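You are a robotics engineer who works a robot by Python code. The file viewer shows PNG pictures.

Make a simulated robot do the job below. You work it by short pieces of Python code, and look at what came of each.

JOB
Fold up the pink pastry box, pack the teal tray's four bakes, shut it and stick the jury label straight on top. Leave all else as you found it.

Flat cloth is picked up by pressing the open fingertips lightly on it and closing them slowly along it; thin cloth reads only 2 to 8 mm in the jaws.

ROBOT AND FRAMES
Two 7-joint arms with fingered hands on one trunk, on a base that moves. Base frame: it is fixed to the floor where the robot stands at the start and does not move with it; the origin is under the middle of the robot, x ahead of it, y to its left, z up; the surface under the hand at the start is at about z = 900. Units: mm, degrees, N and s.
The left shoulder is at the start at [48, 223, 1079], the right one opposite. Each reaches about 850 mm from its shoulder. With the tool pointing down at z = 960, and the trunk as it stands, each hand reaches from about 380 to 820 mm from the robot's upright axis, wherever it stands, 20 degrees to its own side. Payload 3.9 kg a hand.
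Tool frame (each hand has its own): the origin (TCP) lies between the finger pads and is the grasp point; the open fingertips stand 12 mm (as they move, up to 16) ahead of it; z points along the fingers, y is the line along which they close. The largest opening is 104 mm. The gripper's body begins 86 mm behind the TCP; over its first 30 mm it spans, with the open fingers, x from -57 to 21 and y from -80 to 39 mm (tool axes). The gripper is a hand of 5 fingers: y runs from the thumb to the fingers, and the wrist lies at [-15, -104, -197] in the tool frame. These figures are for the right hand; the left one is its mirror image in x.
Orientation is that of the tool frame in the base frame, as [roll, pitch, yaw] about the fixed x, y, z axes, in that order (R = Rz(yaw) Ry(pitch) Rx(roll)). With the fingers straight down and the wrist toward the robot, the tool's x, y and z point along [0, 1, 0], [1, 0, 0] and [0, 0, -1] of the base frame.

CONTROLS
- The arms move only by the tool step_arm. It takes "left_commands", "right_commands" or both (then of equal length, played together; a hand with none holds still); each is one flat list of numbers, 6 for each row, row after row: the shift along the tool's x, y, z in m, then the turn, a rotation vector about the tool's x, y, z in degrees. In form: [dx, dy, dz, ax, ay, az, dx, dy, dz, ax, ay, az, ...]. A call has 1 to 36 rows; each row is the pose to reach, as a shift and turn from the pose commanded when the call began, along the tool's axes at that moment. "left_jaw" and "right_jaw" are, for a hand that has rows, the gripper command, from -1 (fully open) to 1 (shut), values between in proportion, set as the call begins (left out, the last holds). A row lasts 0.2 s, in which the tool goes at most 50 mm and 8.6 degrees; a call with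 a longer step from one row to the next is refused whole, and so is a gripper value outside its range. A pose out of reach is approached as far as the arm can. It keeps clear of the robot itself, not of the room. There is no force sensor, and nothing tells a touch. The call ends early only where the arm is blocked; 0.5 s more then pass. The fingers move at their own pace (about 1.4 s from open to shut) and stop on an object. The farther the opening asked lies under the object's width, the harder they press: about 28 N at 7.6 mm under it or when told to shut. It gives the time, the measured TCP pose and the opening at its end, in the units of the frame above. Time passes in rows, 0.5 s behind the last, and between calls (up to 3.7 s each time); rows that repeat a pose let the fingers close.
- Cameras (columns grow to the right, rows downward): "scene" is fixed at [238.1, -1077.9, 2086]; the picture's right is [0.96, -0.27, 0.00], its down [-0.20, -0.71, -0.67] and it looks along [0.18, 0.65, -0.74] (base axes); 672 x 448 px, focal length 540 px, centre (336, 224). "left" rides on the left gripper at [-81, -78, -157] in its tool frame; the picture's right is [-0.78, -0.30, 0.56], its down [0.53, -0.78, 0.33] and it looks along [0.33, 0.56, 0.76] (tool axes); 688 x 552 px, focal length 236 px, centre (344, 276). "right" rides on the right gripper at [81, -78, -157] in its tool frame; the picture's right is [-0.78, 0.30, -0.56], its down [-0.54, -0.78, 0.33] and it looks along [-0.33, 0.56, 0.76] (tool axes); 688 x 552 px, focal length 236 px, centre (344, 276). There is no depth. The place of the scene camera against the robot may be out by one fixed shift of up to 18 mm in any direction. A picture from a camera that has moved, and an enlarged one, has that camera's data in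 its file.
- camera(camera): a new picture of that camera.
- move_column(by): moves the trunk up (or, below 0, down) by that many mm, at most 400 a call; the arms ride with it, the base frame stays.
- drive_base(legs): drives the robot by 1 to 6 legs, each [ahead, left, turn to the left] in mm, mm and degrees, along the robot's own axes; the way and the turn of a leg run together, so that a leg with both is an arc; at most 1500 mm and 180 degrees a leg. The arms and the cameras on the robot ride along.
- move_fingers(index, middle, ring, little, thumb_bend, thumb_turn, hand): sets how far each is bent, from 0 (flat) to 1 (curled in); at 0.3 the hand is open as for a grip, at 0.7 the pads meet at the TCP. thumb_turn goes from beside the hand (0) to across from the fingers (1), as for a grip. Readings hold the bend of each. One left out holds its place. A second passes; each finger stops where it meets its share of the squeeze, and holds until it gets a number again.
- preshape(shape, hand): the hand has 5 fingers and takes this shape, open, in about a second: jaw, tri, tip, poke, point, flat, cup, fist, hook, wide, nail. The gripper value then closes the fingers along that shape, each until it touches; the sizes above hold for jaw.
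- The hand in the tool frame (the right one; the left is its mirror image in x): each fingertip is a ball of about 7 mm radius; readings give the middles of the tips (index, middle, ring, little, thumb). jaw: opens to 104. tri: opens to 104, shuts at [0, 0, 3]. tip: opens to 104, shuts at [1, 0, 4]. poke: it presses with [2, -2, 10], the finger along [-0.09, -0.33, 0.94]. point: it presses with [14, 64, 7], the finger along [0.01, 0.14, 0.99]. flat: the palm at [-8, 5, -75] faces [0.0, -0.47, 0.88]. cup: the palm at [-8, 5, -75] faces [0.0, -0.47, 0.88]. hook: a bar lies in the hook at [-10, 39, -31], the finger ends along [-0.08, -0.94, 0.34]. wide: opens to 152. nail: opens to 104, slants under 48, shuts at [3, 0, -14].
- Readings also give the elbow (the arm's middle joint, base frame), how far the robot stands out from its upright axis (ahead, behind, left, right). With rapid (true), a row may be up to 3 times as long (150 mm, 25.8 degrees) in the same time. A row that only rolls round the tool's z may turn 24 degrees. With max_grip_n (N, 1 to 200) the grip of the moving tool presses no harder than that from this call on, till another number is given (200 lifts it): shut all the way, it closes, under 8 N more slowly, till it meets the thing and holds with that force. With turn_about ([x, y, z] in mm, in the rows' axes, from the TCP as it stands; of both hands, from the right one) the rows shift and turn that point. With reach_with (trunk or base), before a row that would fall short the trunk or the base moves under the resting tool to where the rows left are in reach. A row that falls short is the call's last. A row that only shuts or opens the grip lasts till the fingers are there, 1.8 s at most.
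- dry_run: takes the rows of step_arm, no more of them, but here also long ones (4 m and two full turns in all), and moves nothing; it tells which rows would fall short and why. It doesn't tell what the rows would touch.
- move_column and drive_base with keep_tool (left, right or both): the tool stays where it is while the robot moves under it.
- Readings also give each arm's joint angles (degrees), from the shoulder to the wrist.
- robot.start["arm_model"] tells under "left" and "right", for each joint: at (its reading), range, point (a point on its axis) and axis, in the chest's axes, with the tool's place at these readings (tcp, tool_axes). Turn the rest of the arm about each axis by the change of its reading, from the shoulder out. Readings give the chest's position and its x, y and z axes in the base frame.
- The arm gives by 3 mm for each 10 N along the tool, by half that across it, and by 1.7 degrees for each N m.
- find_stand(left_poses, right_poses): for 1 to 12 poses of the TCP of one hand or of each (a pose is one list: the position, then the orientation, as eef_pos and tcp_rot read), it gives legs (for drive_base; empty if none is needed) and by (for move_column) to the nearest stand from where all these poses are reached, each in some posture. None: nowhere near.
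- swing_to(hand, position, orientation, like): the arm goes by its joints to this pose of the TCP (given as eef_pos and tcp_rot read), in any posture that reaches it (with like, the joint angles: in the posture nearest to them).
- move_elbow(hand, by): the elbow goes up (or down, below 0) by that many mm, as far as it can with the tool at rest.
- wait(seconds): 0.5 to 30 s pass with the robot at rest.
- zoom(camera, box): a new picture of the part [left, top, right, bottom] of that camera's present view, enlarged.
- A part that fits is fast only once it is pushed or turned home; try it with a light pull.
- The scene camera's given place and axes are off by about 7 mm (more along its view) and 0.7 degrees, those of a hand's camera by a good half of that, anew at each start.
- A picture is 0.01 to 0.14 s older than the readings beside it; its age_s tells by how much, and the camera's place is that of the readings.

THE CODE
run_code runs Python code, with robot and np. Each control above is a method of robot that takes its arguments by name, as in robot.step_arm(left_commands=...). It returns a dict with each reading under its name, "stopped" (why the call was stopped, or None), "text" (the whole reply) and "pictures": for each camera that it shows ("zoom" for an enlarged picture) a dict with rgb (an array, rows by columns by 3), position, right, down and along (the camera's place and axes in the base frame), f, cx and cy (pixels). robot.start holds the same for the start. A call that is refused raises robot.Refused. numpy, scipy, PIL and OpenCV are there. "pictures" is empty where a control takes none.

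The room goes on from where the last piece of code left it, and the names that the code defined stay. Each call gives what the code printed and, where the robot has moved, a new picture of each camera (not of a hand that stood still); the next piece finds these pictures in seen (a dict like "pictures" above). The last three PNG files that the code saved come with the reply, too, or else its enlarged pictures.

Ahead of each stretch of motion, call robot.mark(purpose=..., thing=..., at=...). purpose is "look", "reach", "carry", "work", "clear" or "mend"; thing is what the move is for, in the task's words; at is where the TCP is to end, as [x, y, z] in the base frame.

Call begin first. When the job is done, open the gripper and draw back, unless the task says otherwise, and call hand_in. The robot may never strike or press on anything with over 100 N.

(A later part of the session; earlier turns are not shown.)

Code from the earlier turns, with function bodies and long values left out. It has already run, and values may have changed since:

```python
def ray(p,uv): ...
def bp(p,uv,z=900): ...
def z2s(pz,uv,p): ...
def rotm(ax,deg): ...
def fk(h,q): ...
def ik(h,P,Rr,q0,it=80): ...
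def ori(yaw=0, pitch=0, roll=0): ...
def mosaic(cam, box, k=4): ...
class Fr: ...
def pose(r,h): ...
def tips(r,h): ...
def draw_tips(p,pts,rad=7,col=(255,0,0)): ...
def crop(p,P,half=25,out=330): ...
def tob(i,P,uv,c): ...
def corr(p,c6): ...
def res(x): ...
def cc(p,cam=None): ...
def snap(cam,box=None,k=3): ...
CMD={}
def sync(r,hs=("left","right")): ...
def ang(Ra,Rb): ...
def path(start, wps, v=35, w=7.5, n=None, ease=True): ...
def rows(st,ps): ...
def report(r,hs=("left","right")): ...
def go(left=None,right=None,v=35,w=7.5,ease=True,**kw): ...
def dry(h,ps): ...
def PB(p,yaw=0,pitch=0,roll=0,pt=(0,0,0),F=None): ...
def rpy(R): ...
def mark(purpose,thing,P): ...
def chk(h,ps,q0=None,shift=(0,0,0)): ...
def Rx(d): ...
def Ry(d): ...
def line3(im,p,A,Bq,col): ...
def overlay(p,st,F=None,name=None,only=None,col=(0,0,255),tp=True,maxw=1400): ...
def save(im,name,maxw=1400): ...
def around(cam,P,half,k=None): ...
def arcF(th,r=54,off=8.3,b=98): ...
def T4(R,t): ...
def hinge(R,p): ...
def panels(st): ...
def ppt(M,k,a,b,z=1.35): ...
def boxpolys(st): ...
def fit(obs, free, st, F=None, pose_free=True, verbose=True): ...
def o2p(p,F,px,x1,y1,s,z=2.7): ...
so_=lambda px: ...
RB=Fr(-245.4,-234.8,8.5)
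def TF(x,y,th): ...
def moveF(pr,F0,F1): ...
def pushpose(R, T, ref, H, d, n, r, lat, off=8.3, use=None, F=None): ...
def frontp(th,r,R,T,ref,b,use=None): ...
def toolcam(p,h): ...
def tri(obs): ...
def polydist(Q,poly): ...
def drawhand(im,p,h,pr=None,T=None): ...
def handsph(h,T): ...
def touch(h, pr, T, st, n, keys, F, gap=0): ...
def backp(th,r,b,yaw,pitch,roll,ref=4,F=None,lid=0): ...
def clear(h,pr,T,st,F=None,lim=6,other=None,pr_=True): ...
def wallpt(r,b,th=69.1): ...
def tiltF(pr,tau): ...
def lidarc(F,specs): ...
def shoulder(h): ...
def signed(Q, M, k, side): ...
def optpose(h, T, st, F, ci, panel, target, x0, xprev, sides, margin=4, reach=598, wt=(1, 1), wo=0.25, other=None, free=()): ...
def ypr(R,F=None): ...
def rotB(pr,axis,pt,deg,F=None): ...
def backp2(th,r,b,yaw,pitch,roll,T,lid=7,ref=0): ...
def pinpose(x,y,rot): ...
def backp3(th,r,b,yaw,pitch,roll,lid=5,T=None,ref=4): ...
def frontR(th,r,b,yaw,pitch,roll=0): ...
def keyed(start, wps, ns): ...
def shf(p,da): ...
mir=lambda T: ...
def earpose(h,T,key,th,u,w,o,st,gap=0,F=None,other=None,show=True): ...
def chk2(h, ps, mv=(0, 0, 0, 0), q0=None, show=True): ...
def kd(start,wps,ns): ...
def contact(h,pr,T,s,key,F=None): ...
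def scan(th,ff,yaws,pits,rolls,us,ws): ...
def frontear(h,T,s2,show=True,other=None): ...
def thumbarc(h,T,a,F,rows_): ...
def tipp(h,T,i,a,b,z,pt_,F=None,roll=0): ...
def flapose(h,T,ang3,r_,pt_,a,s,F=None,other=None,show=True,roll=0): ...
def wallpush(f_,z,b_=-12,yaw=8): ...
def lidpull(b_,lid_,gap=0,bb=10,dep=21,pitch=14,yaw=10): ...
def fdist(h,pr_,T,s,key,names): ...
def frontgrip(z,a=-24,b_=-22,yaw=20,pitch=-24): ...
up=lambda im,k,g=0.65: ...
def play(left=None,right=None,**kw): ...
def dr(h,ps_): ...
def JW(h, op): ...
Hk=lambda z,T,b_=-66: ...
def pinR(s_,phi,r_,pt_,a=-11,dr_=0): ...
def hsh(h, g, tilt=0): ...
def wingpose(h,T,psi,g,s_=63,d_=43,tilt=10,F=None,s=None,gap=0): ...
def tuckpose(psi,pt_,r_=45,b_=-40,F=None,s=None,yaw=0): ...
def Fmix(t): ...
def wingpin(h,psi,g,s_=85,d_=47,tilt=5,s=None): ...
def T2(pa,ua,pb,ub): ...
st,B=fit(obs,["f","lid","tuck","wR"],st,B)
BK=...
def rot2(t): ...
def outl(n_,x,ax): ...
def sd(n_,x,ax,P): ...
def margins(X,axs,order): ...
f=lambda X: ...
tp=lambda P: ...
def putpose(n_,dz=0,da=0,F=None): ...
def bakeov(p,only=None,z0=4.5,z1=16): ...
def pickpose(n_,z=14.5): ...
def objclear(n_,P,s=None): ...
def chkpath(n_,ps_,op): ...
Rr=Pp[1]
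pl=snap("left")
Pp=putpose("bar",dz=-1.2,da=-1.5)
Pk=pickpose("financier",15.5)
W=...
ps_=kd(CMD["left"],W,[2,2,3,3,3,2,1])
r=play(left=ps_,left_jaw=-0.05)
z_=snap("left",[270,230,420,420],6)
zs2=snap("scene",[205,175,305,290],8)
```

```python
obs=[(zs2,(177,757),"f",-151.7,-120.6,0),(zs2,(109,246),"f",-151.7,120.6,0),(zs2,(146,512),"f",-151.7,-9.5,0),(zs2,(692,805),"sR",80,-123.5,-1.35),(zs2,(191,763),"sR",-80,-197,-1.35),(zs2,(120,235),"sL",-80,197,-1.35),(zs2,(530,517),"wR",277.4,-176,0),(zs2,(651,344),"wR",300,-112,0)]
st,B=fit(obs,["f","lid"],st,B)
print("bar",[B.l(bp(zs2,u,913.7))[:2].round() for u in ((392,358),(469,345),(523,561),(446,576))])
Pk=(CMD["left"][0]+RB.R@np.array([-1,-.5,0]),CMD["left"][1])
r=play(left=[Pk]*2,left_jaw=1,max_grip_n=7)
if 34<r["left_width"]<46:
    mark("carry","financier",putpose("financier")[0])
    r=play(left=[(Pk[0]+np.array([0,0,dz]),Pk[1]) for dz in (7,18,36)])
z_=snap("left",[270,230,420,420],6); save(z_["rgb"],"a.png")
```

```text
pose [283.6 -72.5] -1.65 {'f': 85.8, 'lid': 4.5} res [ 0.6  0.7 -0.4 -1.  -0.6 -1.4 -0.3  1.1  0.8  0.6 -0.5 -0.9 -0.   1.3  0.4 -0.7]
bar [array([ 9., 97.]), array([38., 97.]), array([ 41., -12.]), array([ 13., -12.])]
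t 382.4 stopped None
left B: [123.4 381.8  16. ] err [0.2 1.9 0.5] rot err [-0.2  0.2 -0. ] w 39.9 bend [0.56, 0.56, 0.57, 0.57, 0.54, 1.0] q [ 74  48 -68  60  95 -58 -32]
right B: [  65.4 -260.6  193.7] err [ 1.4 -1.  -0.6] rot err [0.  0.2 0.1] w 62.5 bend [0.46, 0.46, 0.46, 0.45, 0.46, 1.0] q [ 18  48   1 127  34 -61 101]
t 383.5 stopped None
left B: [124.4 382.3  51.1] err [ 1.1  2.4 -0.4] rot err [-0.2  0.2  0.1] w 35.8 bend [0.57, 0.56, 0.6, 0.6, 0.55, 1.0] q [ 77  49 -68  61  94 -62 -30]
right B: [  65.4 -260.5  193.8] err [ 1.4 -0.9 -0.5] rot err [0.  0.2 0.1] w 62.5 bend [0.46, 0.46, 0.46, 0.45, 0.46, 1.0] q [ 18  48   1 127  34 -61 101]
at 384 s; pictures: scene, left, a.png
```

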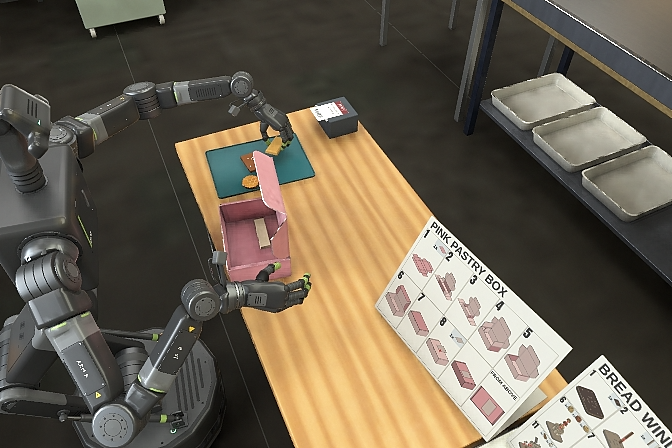

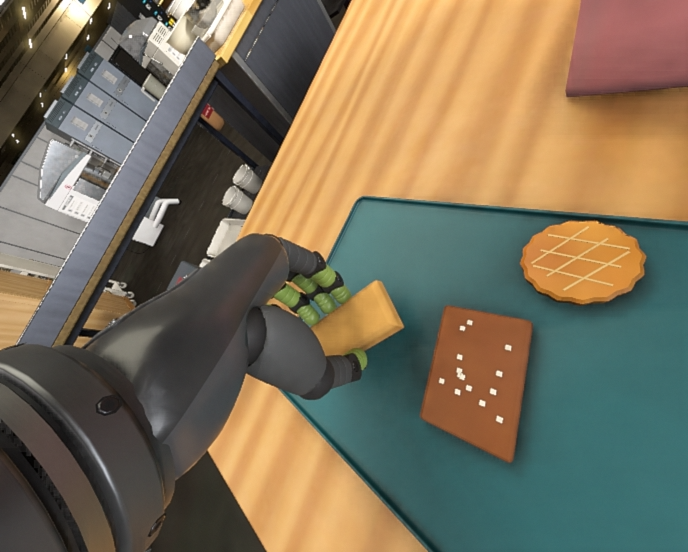

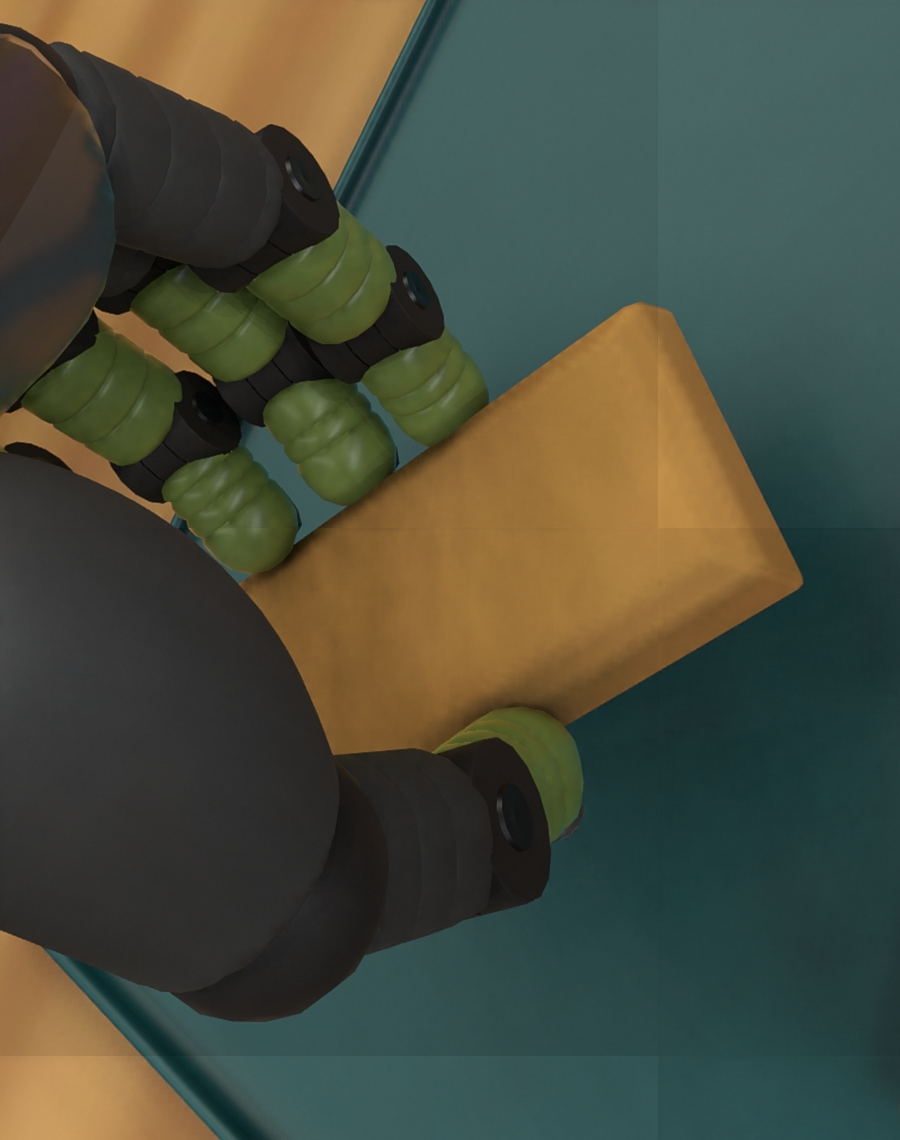

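```python
BK["financier"]["to"]=(-30,-52,-1,6); Pp=putpose("financier"); Rr=Pp[1]; print(B.l(Pp[0]))
W=[PB([15,320,100],-22,0),PB([-36,190,112],-8,0),PB([-28,40,108],-2,0),(B.w([-20,-48,80]),Rr),(B.w([-27,-58,30]),Rr)]
ps_=kd(CMD["left"],W,[3,3,4,2,2]); chkpath("financier",ps_,38)
```

```text
[-29.4 -58.   17.8]
[ 90. 371.  68.] [] (178.7, 'wL')
[ 61. 357.  82.] [] (157.0, 'wL')
[ 35. 340.  93.] [] (137.5, 'wL')
[ 15. 320. 100.] [] (120.7, 'wL')
[ -3. 295. 105.] [] (103.6, 'wL')
[-20. 262. 108.] [] (87.9, 'wL')
[-32. 226. 111.] [] (65.6, 'pL')
[-36. 190. 112.] [] (35.7, 'pL')
[-35. 153. 112.] [] (23.6, 'iL')
[-33. 114. 111.] [] (22.8, 'pL')
[-30.  75. 110.] [] (21.5, 'pL')
[-28.  40. 108.] [] (32.4, 'iL')
[-25.   4. 103.] [] (40.5, 'f')
[-22. -29.  93.] [] (40.6, 'f')
[-20. -48.  80.] [] (29.8, 'iR')
[-22. -55.  59.] [(15.4, 'thumb2', 'f+')] (22.8, 'iR')
[-27. -58.  30.] [(8.0, 'thumb2', 'f+')] (19.8, 'iR')
[51, 50, 48, 40, 33, 27, 22, 20, 20, 22, 25, 29, 33, 33, 32, 30, 30] every row is in reach
at 384 s; pictures: scene
```

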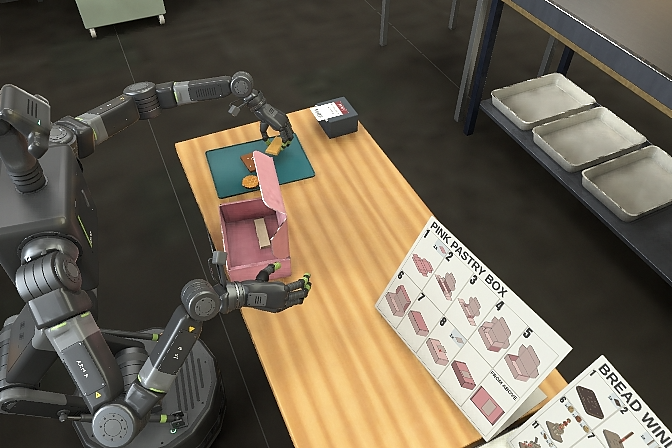

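```python
Pp=putpose("financier",dz=-1.2,da=-.5)
mark("carry","financier",Pp[0])
r=play(left=ps_+kd(ps_[-1],[Pp],[2]))
pl=snap("left"); zs2=snap("scene",[205,175,305,290],8)
save(up(overlay(pl,st,only=["f","b","iL","iR","lid"]),2),"a.png"); save(up(overlay(zs2,st,only=["f","b","iL","iR"]),1,.7),"c.png")
```

```text
t 388.4 stopped None
left B: [-27.5 -56.5  20.8] err [2.3 1.5 4.2] rot err [-0.1 -0.1  0.1] w 35.2 bend [0.56, 0.57, 0.6, 0.6, 0.56, 1.0] q [ 77   8 -84  99  45 -92  83]
right B: [  66.1 -261.2  193.5] err [ 2.1 -1.5 -0.8] rot err [0.1 0.1 0.1] w 62.5 bend [0.46, 0.46, 0.46, 0.45, 0.46, 1.0] q [ 18  48   1 127  34 -61 101]
at 388 s; pictures: scene, left, a.png, c.png
```

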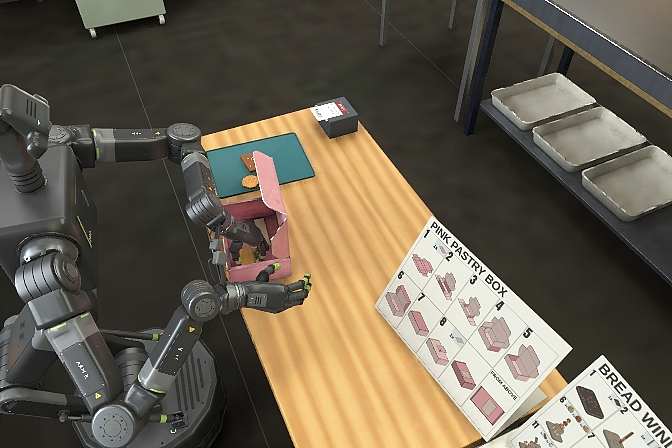

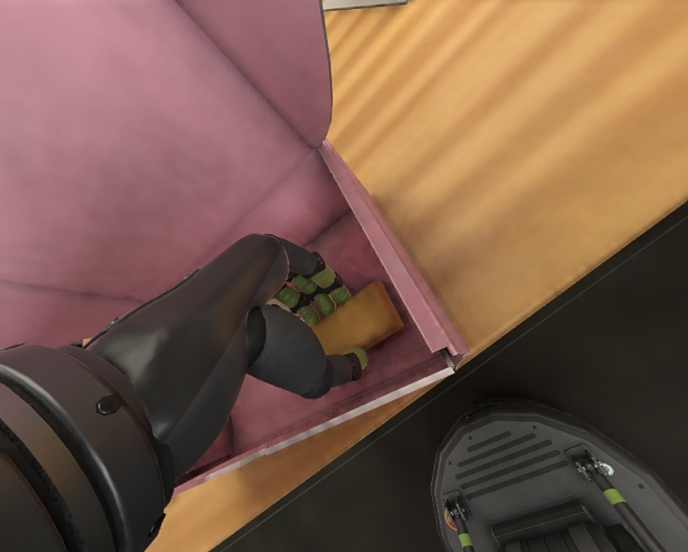

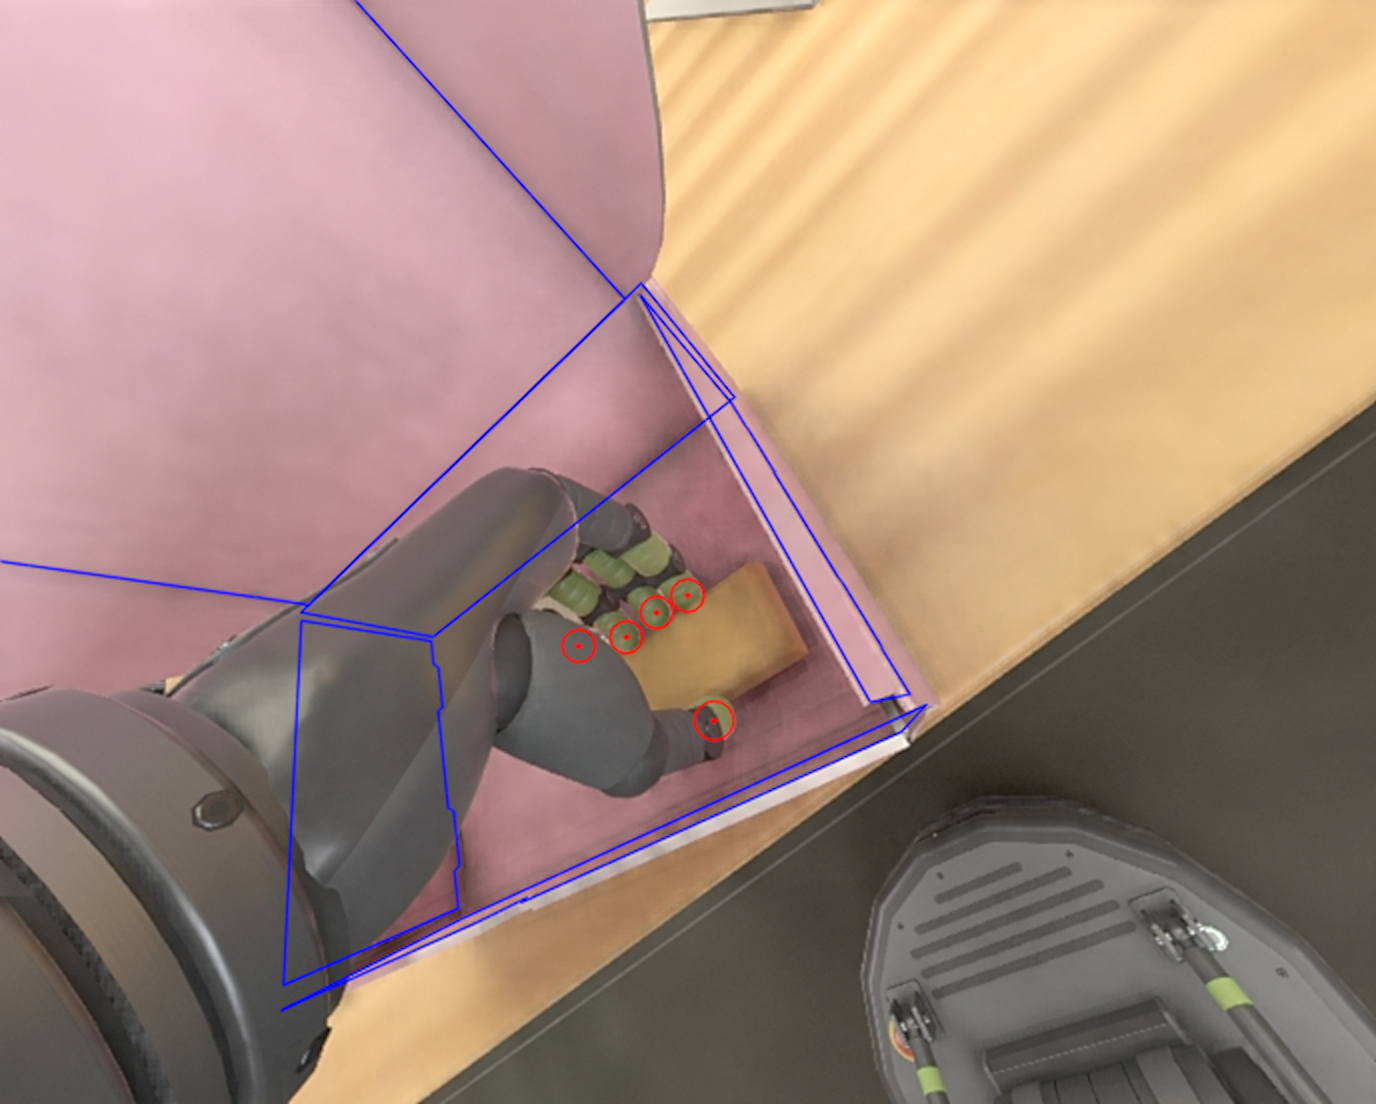

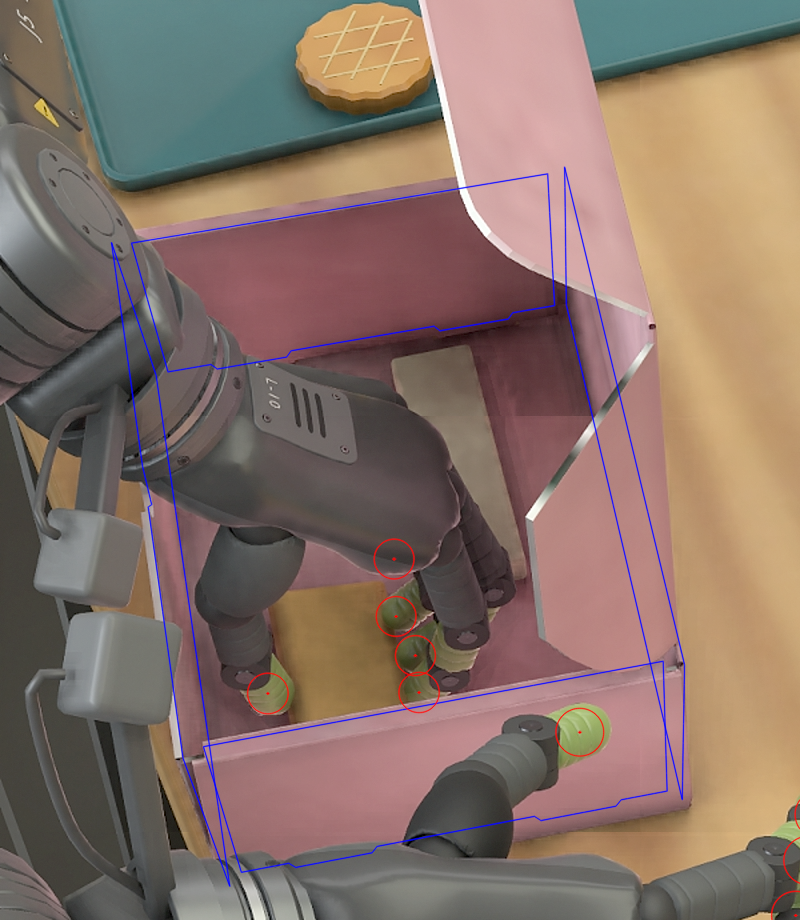

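```python
up_=[(Pp[0]+np.array([0,0,3]),Pp[1]),(B.w([-26,-56,40]),Pp[1]),(B.w([-22,-50,75]),Pp[1]),PB([-28,-20,104],-5,0)]
Pk=pickpose("brownie",15.3)
W=[PB([-45,100,118],-25,0),PB([-45,220,118],-48,0),PB([0,330,92],-66,0),pickpose("brownie",50),pickpose("brownie",25),Pk]
ps_=kd(up_[-1],W,[3,3,3,2,1,1]); CMD0=CMD["left"]; chkpath(None,up_+ps_,94)
```

```text
[-30. -58.  20.] [(-11.7, 'thumb2', 'f-')] 
[-26. -56.  40.] [(-9.0, 'thumb2', 'f+')] 
[-22. -50.  75.] [(-1.1, 'thumb3', 'f+')] 
[-28. -20. 104.] [(17.8, 'thumb3', 'f+')] 
[-36.  20. 111.] [] 
[-42.  60. 116.] [] 
[-45. 100. 118.] [] 
[-46. 140. 118.] [] 
[-46. 181. 118.] [] 
[-45. 220. 118.] [] 
[-37. 261. 114.] [] 
[-19. 301. 104.] [] 
[ -0. 330.  92.] [] 
[ 22. 350.  74.] [] 
[ 35. 360.  50.] [(19.0, 'thumb3', 'tray')] 
[ 35. 360.  25.] [(-6.0, 'thumb3', 'tray')] 
[ 35. 360.  15.] [(-8.8, 'thumb3', 'tray')] 
[31, 31, 32, 33, 28, 24, 22, 23, 25, 30, 37, 42, 37, 34, 32, 33, 34] every row is in reach
at 388 s; pictures: scene
```

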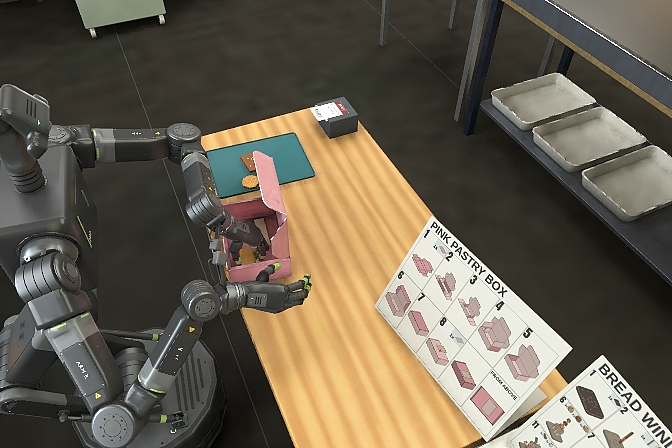

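```python
mark("clear","financier",up_[-1][0])
r=play(left=[(Pp[0]+np.array([0,0,1.5]),Pp[1]),(Pp[0]+np.array([0,0,6]),Pp[1])]+up_[1:],left_jaw=0.06)
mark("reach","brownie on the tray",Pk[0])
r=play(left=ps_,left_jaw=-0.82)
print(RB.l(tips(r,"left")).round(1))
z_=snap("left",[250,200,440,440],5); save(bakeov(z_,["brownie"],5,15),"a.png")
zs2=snap("scene",[205,175,305,290],8); save(up(overlay(zs2,st,only=["f","b","iL","iR"]),1,.7),"c.png")
```

```text
t 390.4 stopped None
left B: [-28.2 -19.5 106.7] err [-0.2  0.5  2.7] rot err [ 0.   0.1 -0.1] w 47.9 bend [0.51, 0.52, 0.52, 0.52, 0.52, 1.0] q [ 84  15 -78 109  49 -96  79]
right B: [  66.  -260.8  193.7] err [ 2.  -1.1 -0.6] rot err [0.1 0.1 0.1] w 62.5 bend [0.46, 0.46, 0.46, 0.45, 0.46, 1.0] q [ 17  48   1 127  34 -61 101]
t 394.1 stopped None
left B: [ 36.3 361.2  17. ] err [1.4 1.  1.7] rot err [-0.1 -0.1  0.2] w 94.5 bend [0.33, 0.34, 0.33, 0.35, 0.35, 0.98] q [ 70  53 -65  66 110 -77 -70]
right B: [  65.  -259.6  194.5] err [1.1 0.  0.2] rot err [0.  0.2 0.1] w 62.5 bend [0.46, 0.46, 0.46, 0.45, 0.46, 1.0] q [ 17  48   1 126  34 -61 101]
[[647.9 376.3  12.9]
 [664.9 378.7  13. ]
 [680.6 380.4  17.8]
 [694.8 384.4  34.1]
 [639.8 485.2  13.8]]
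at 394 s; pictures: scene, left, a.png, c.png
```

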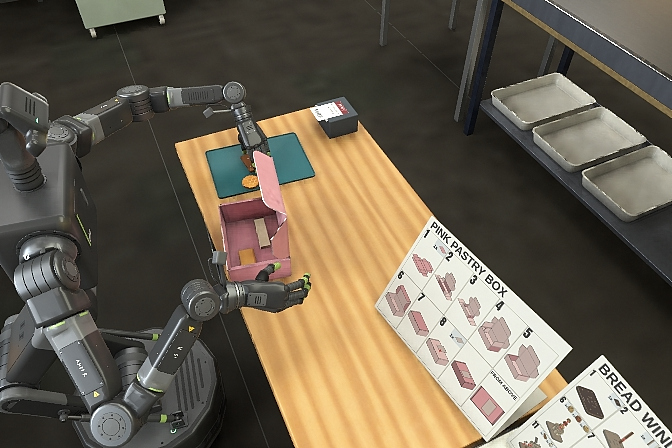

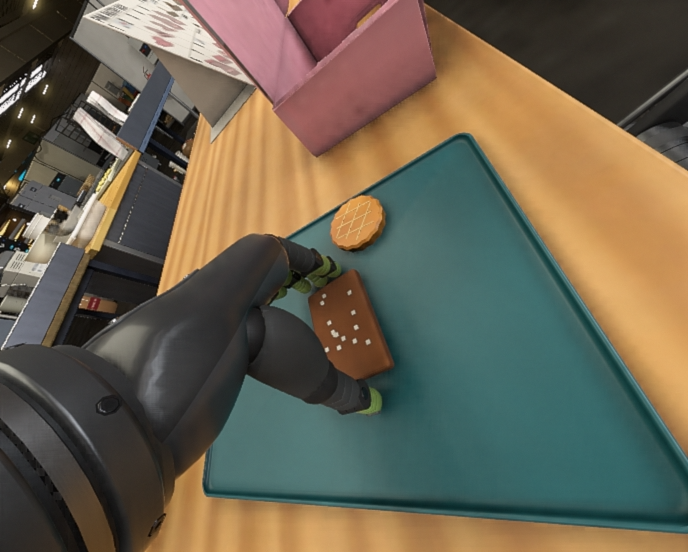

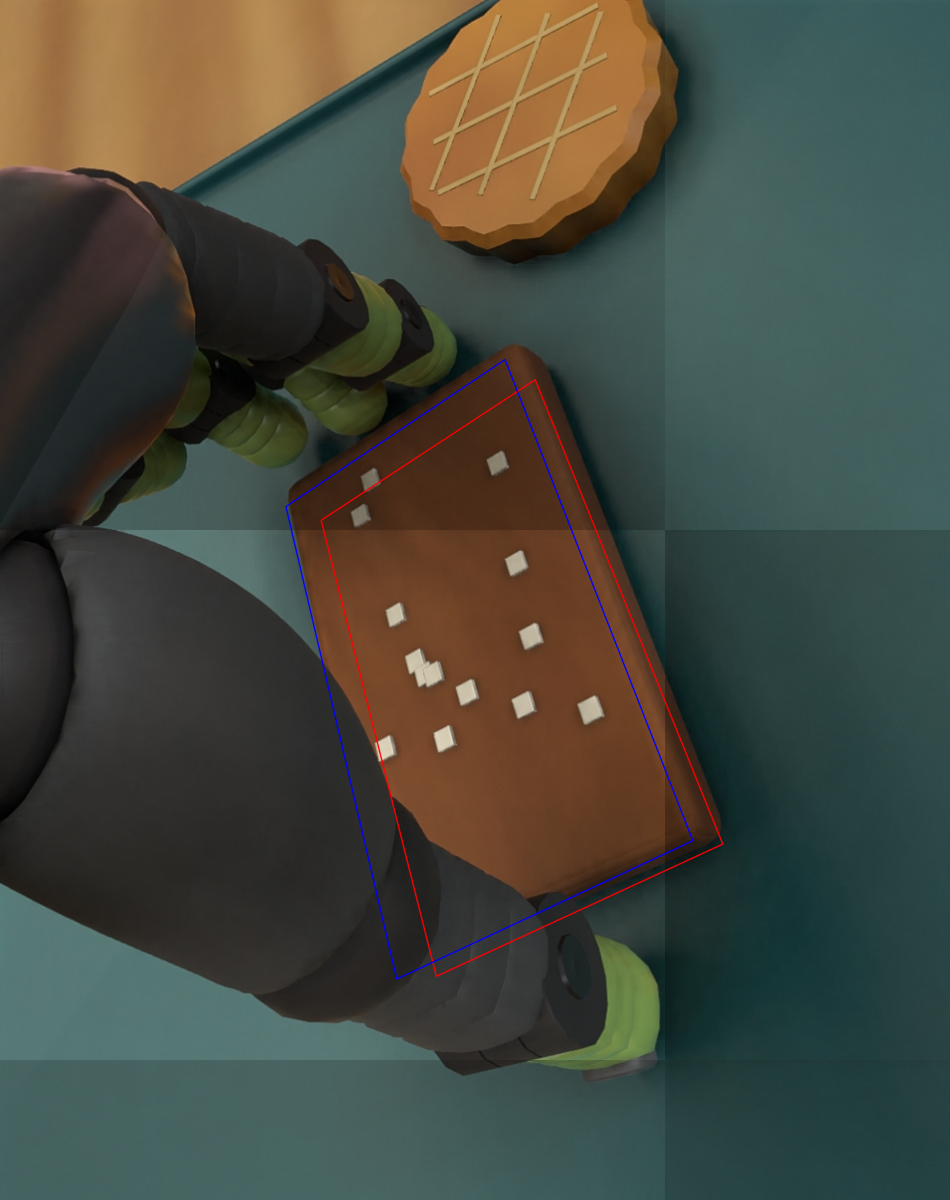

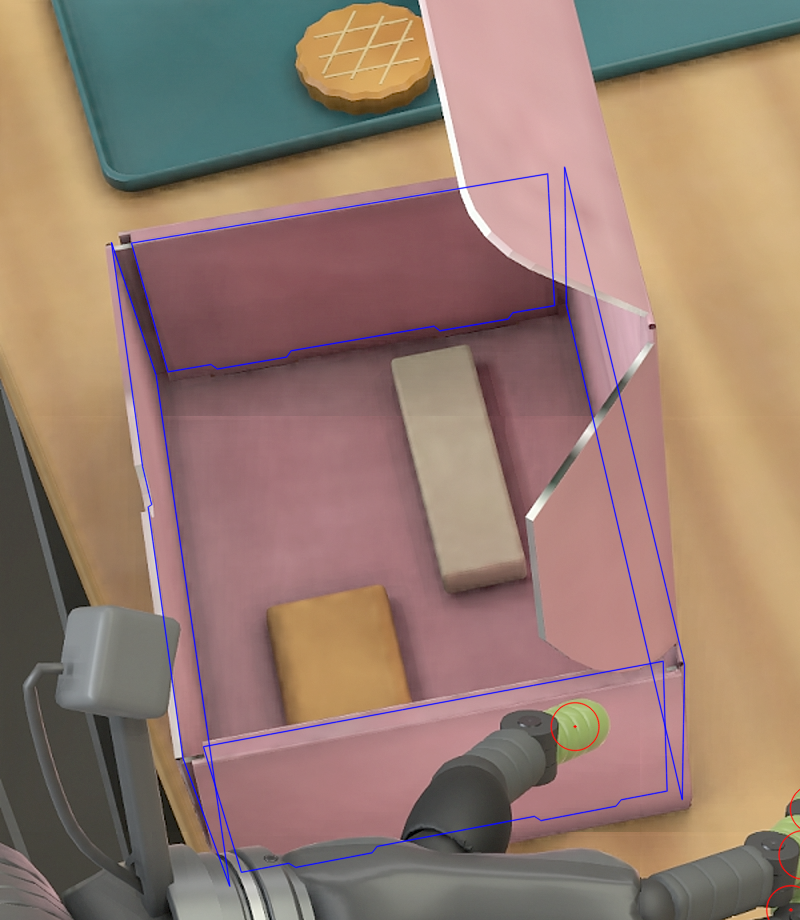

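```python
print("fin",[B.l(bp(zs2,u,912.5))[:2].round() for u in ((267,604),(385,585))])
Pk=(CMD["left"][0]+CMD["left"][1]@np.array([-1.5,2.5,0.5]),CMD["left"][1])
r=play(left=[Pk]*2,left_jaw=1,max_grip_n=7)
if 76<r["left_width"]<88:
    mark("carry","brownie",putpose("brownie")[0])
    r=play(left=[(Pk[0]+np.array([0,0,dz]),Pk[1]) for dz in (7,18,36)])
z_=snap("left",[250,200,440,440],5); save(z_["rgb"],"a.png"); print(r["left_fingertips"])
```

```text
fin [array([-50.,  -9.]), array([ -8., -11.])]
t 395.0 stopped None
left B: [ 35.1 358.1  15. ] err [0.9 0.8 0.2] rot err [-0.1 -0.1  0.2] w 79.1 bend [0.39, 0.38, 0.4, 0.47, 0.41, 0.98] q [ 70  53 -65  66 110 -77 -70]
right B: [  65.  -259.6  194.5] err [1.1 0.  0.2] rot err [0.  0.2 0.1] w 62.5 bend [0.46, 0.46, 0.46, 0.45, 0.46, 1.0] q [ 17  48   1 126  34 -61 101]
t 396.3 stopped None
left B: [ 36.5 358.5  52.9] err [2.3 1.1 2.1] rot err [-0.1 -0.1  0.2] w 76.9 bend [0.4, 0.4, 0.4, 0.44, 0.41, 0.99] q [ 73  53 -64  68 109 -80 -67]
right B: [  65.1 -259.5  194.4] err [1.2 0.1 0.1] rot err [0.  0.2 0.1] w 62.5 bend [0.46, 0.46, 0.46, 0.45, 0.46, 1.0] q [ 17  48   1 126  34 -61 101]
[[-5.8, 44.3, 4.1], [11.3, 45.7, 4.3], [26.6, 45.2, 0.0], [43.5, 43.3, -13.2], [-0.5, -41.6, 4.0]]
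at 396 s; pictures: scene, left, a.png
```

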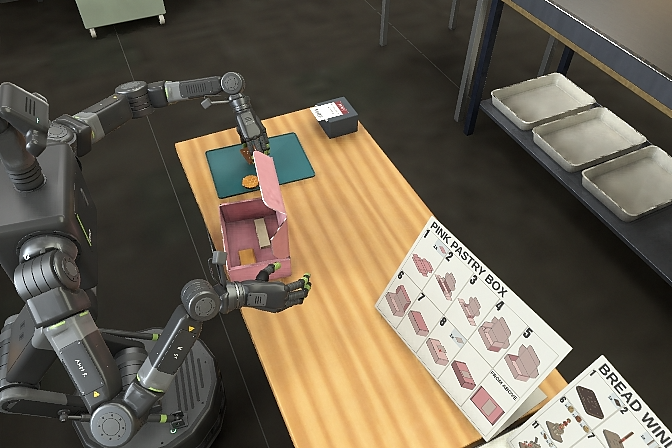

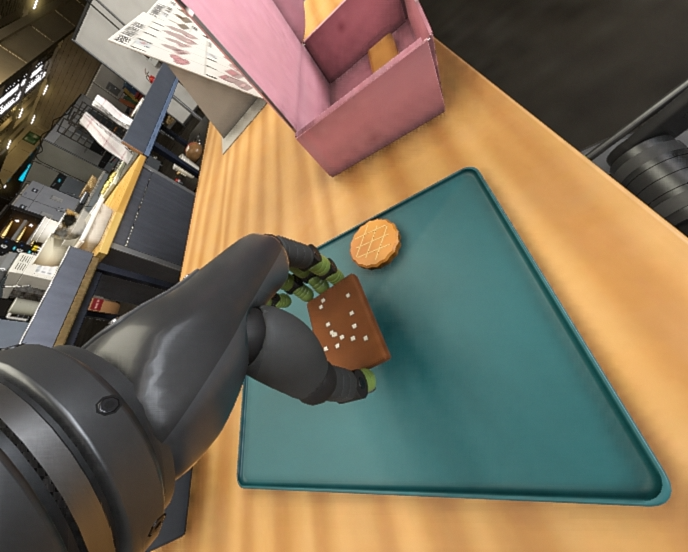

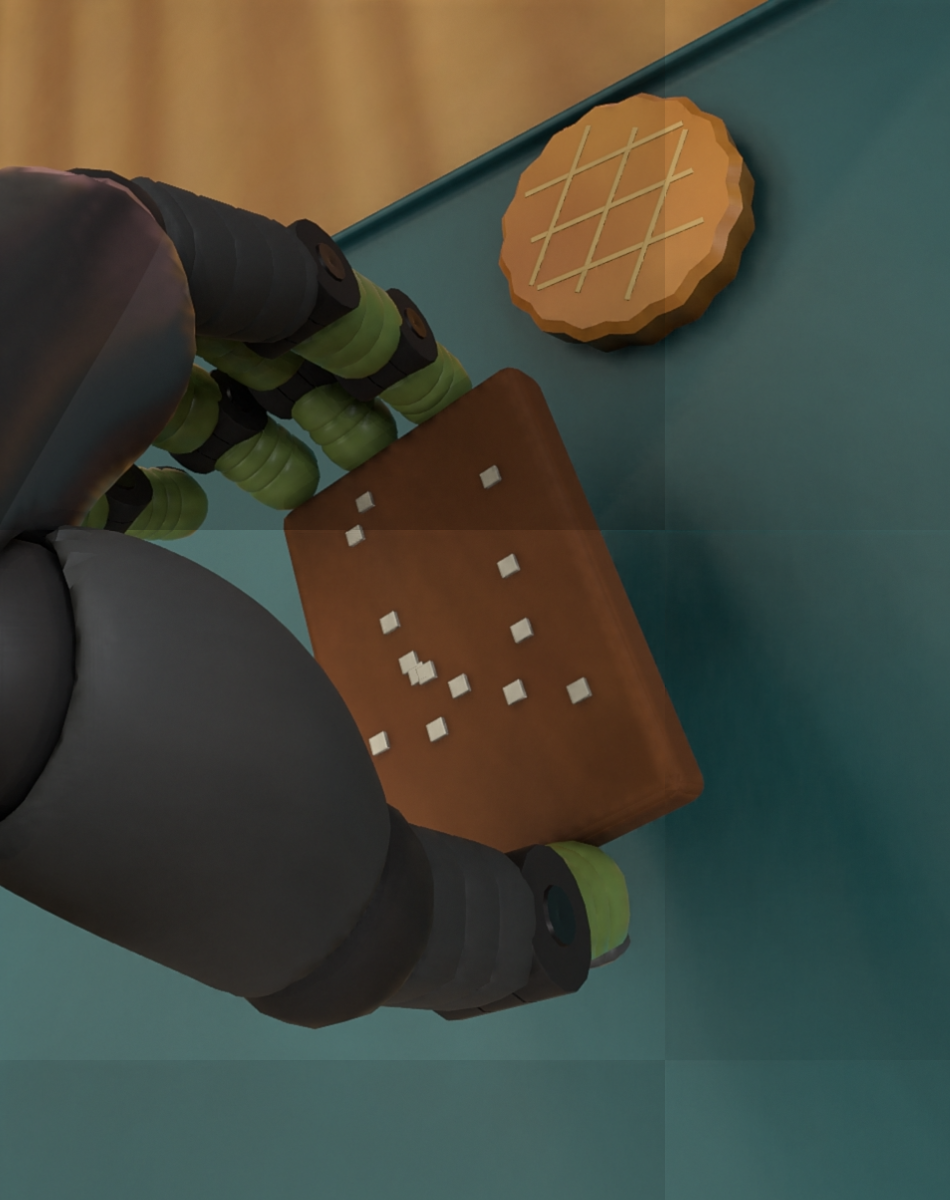

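```python
BK["brownie"].update(w=79,to=(-27,49,-86,0)); Pp=putpose("brownie",dz=-1.5); Rr=Pp[1]; print(B.l(Pp[0]))
W=[PB([-5,315,96],-74,0),PB([-45,200,112],-78,0),PB([-42,85,110],-82,0),(B.w([-37,48,80]),Rr),(B.w([-34,48,36]),Rr),Pp]
ps_=kd(CMD["left"],W,[2,3,3,2,2,2]); chkpath("brownie",ps_,78)
```

```text
[-33.   48.6  14.2]
[ 13. 339.  79.] [] (148.7, 'wL')
[ -5. 315.  96.] [] (125.0, 'wL')
[-23. 282. 104.] [] (96.9, 'wL')
[-39. 241. 110.] [] (72.9, 'wL')
[-45. 200. 112.] [] (41.3, 'pL')
[-44. 159. 112.] [] (23.6, 'iL')
[-43. 117. 111.] [] (22.9, 'pL')
[-42.  85. 110.] [] (21.8, 'pL')
[-40.  60.  99.] [(13.6, 'thumb3', 'iL-'), (13.6, 'thumb3', 'pL-'), (16.7, 'thumb3', 'sL+')] (16.8, 'iL')
[-37.  48.  80.] [(11.4, 'thumb3', 'iL-'), (11.4, 'thumb3', 'pL-'), (15.7, 'thumb3', 'efL+')] (23.3, 'f')
[-35.  48.  57.] [(4.5, 'thumb2', 'iL-'), (4.5, 'thumb2', 'pL-'), (8.6, 'thumb2', 'efL+')] (23.4, 'f')
[-34.  48.  36.] [(4.6, 'thumb2', 'iL-'), (7.2, 'thumb2', 'pL+'), (8.4, 'thumb2', 'efL+')] (23.1, 'f')
[-33.  48.  23.] [(4.6, 'thumb2', 'iL-'), (8.0, 'thumb1', 'pL+'), (8.2, 'thumb2', 'efL+')] (22.8, 'f')
[-33.  49.  14.] [(4.3, 'thumb2', 'iL-'), (7.8, 'thumb2', 'efL+'), (9.6, 'thumb1', 'pL+')] (22.5, 'f')
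[33, 34, 36, 38, 40, 41, 41, 42, 44, 45, 46, 47, 47, 48] every row is in reach
at 396 s; pictures: scene
```

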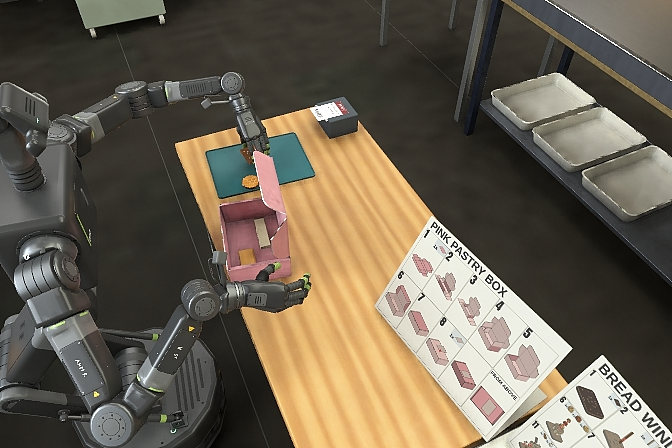

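```python
off=B.R@np.array([-1.5,-2,-0.8]); ps_=[(P[0]+off*min(1,i/4),P[1]) for i,P in enumerate(ps_)]; Pp=ps_[-1]
mark("carry","brownie",Pp[0])
r=play(left=ps_)
pl=snap("left"); zs2=snap("scene",[205,175,305,290],8); print(B.l(tips(r,"left")).round())
save(up(overlay(pl,st,only=["f","b","iL","iR","lid"]),2),"a.png"); save(up(overlay(zs2,st,only=["f","b","iL","iR"]),1,.7),"c.png")
```

```text
t 400.2 stopped None
left B: [-32.4  47.4  14.8] err [2.  0.8 1.4] rot err [-0.3 -0.1  0.3] w 67.0 bend [0.43, 0.43, 0.43, 0.47, 0.46, 0.99] q [ 72  33 -75  96  93 -63 -33]
right B: [  65.9 -261.6  194.3] err [ 2.  -1.9  0. ] rot err [0.1 0.1 0.1] w 62.5 bend [0.46, 0.46, 0.46, 0.45, 0.46, 1.0] q [ 17  48   1 127  34 -61 101]
[[-35.   5.  11.]
 [-18.   6.  12.]
 [ -2.   7.  16.]
 [ 13.  11.  28.]
 [-36.  88.  11.]]
at 400 s; pictures: scene, left, a.png, c.png
```

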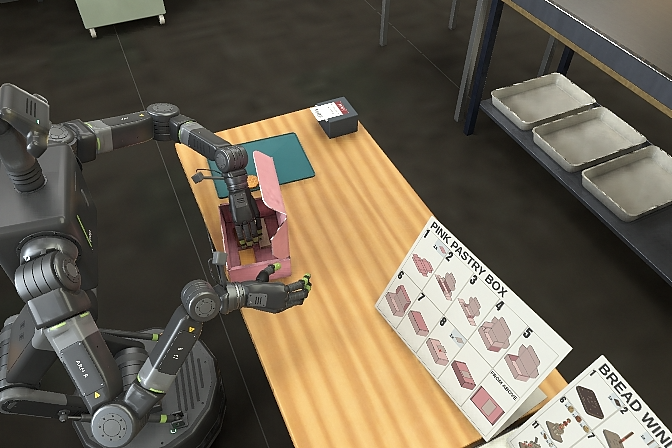

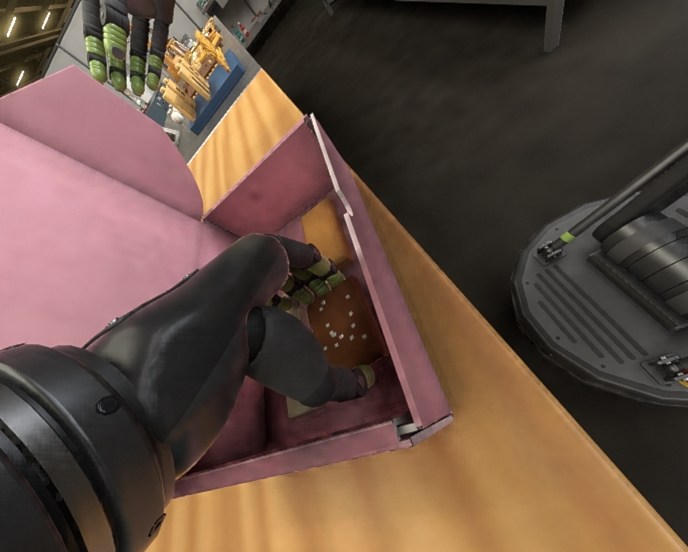

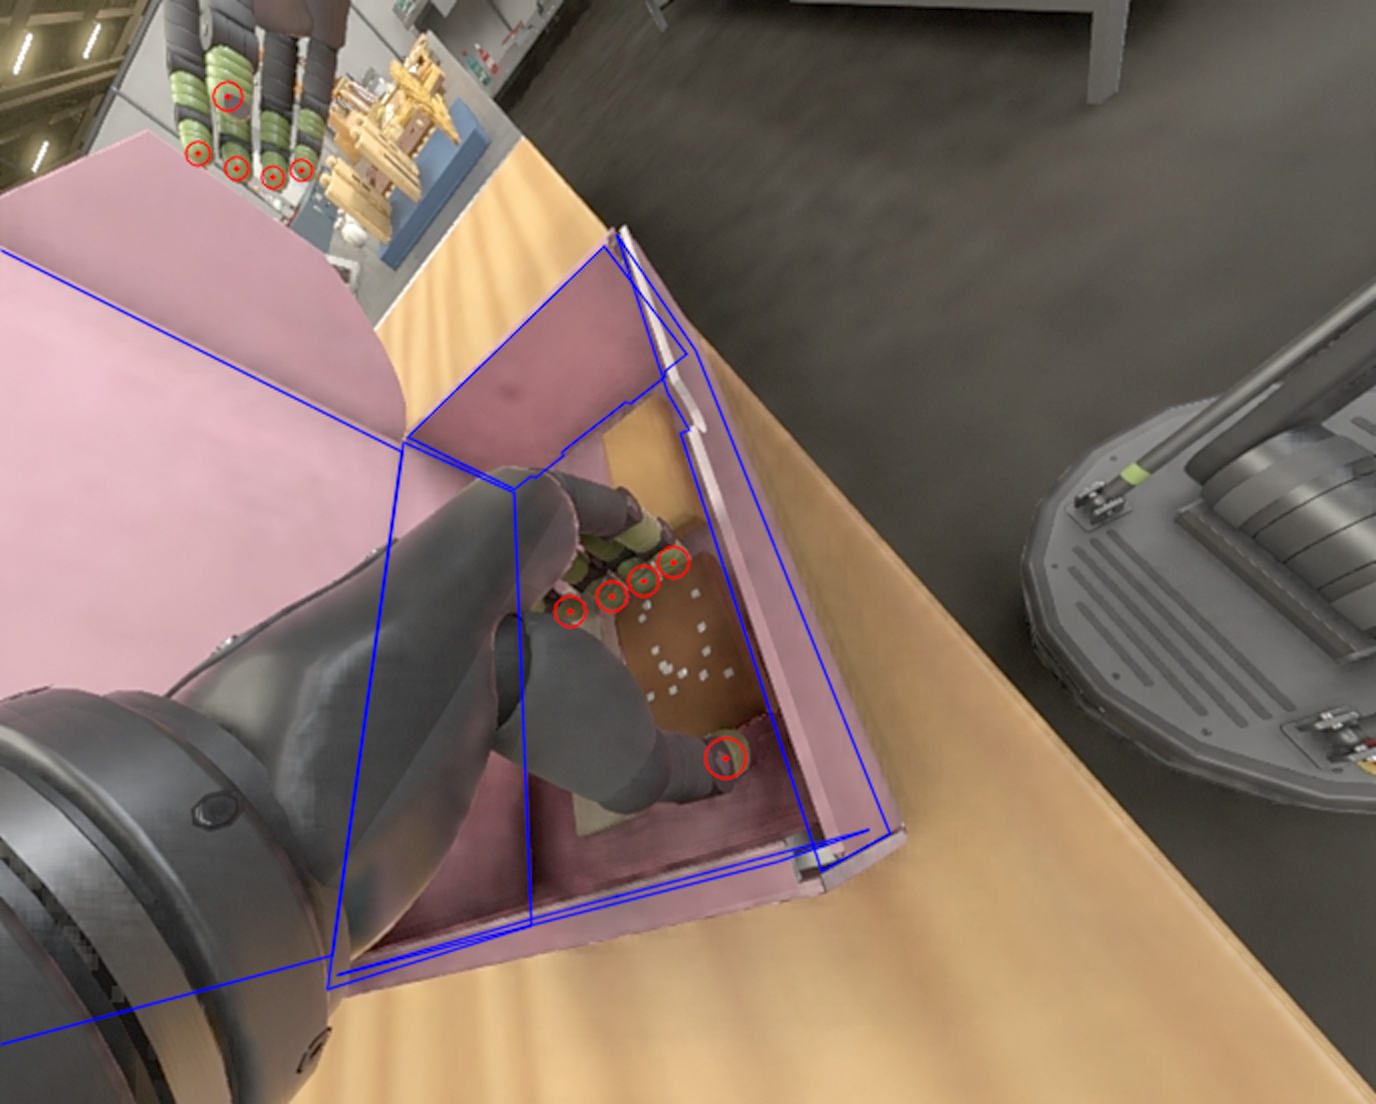

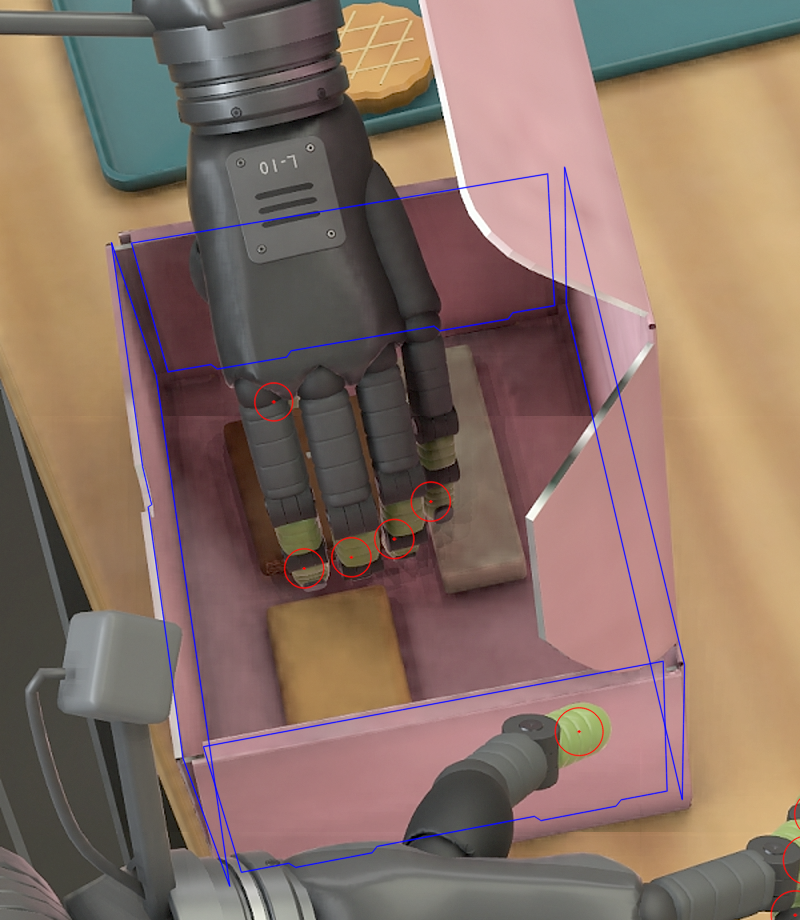

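```python
z_=snap("left",[280,240,410,420],6); save(up(z_["rgb"],1.1,.55),"a.png")
```

```text
at 400 s; pictures: a.png
```

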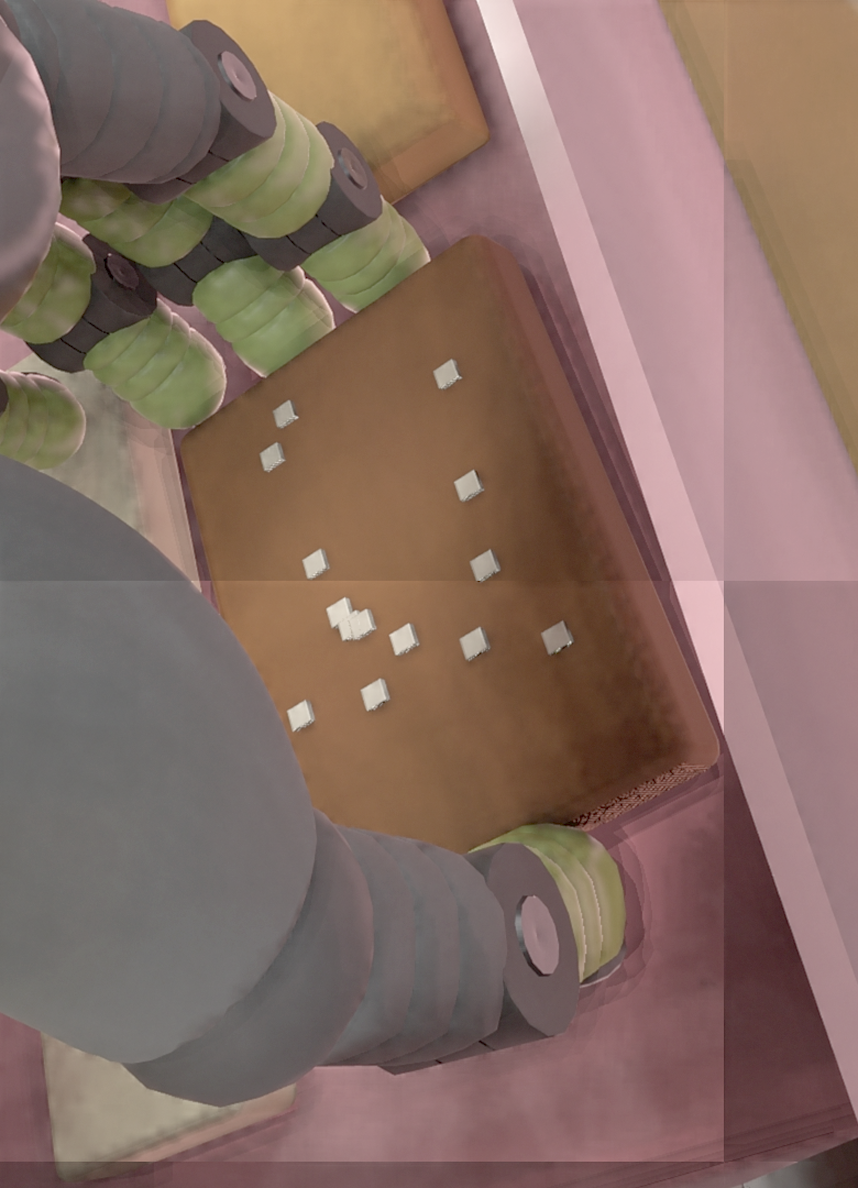

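```python
up_=[(Pp[0]+np.array([0,0,1.5]),Pp[1]),(Pp[0]+np.array([0,0,5]),Pp[1]),(Pp[0]+B.R@np.array([-1,-2,25]),Pp[1]),(Pp[0]+B.R@np.array([-3,-2,60]),Pp[1]),PB([-42,56,108],-82,0)]
mark("clear","brownie",up_[-1][0])
r=play(left=up_,left_jaw=-0.67)
z_=snap("left",[280,200,440,400],6); save(up(z_["rgb"],1.0,.55),"a.png")
zs2=snap("scene",[205,175,305,290],8); save(up(overlay(zs2,st,only=["f","b","iL","iR"]),1,.7),"c.png")
```

```text
t 401.7 stopped None
left B: [-40.6  57.3 109.7] err [1.4 1.3 1.7] rot err [-0.3 -0.2 -0.1] w 87.6 bend [0.37, 0.37, 0.36, 0.37, 0.37, 0.98] q [ 81  35 -71 102  97 -69 -23]
right B: [  65.6 -261.2  194.4] err [ 1.6 -1.6  0.1] rot err [0.1 0.1 0.1] w 62.5 bend [0.46, 0.46, 0.46, 0.45, 0.46, 1.0] q [ 17  48   1 127  34 -61 101]
at 402 s; pictures: scene, left, a.png, c.png
```

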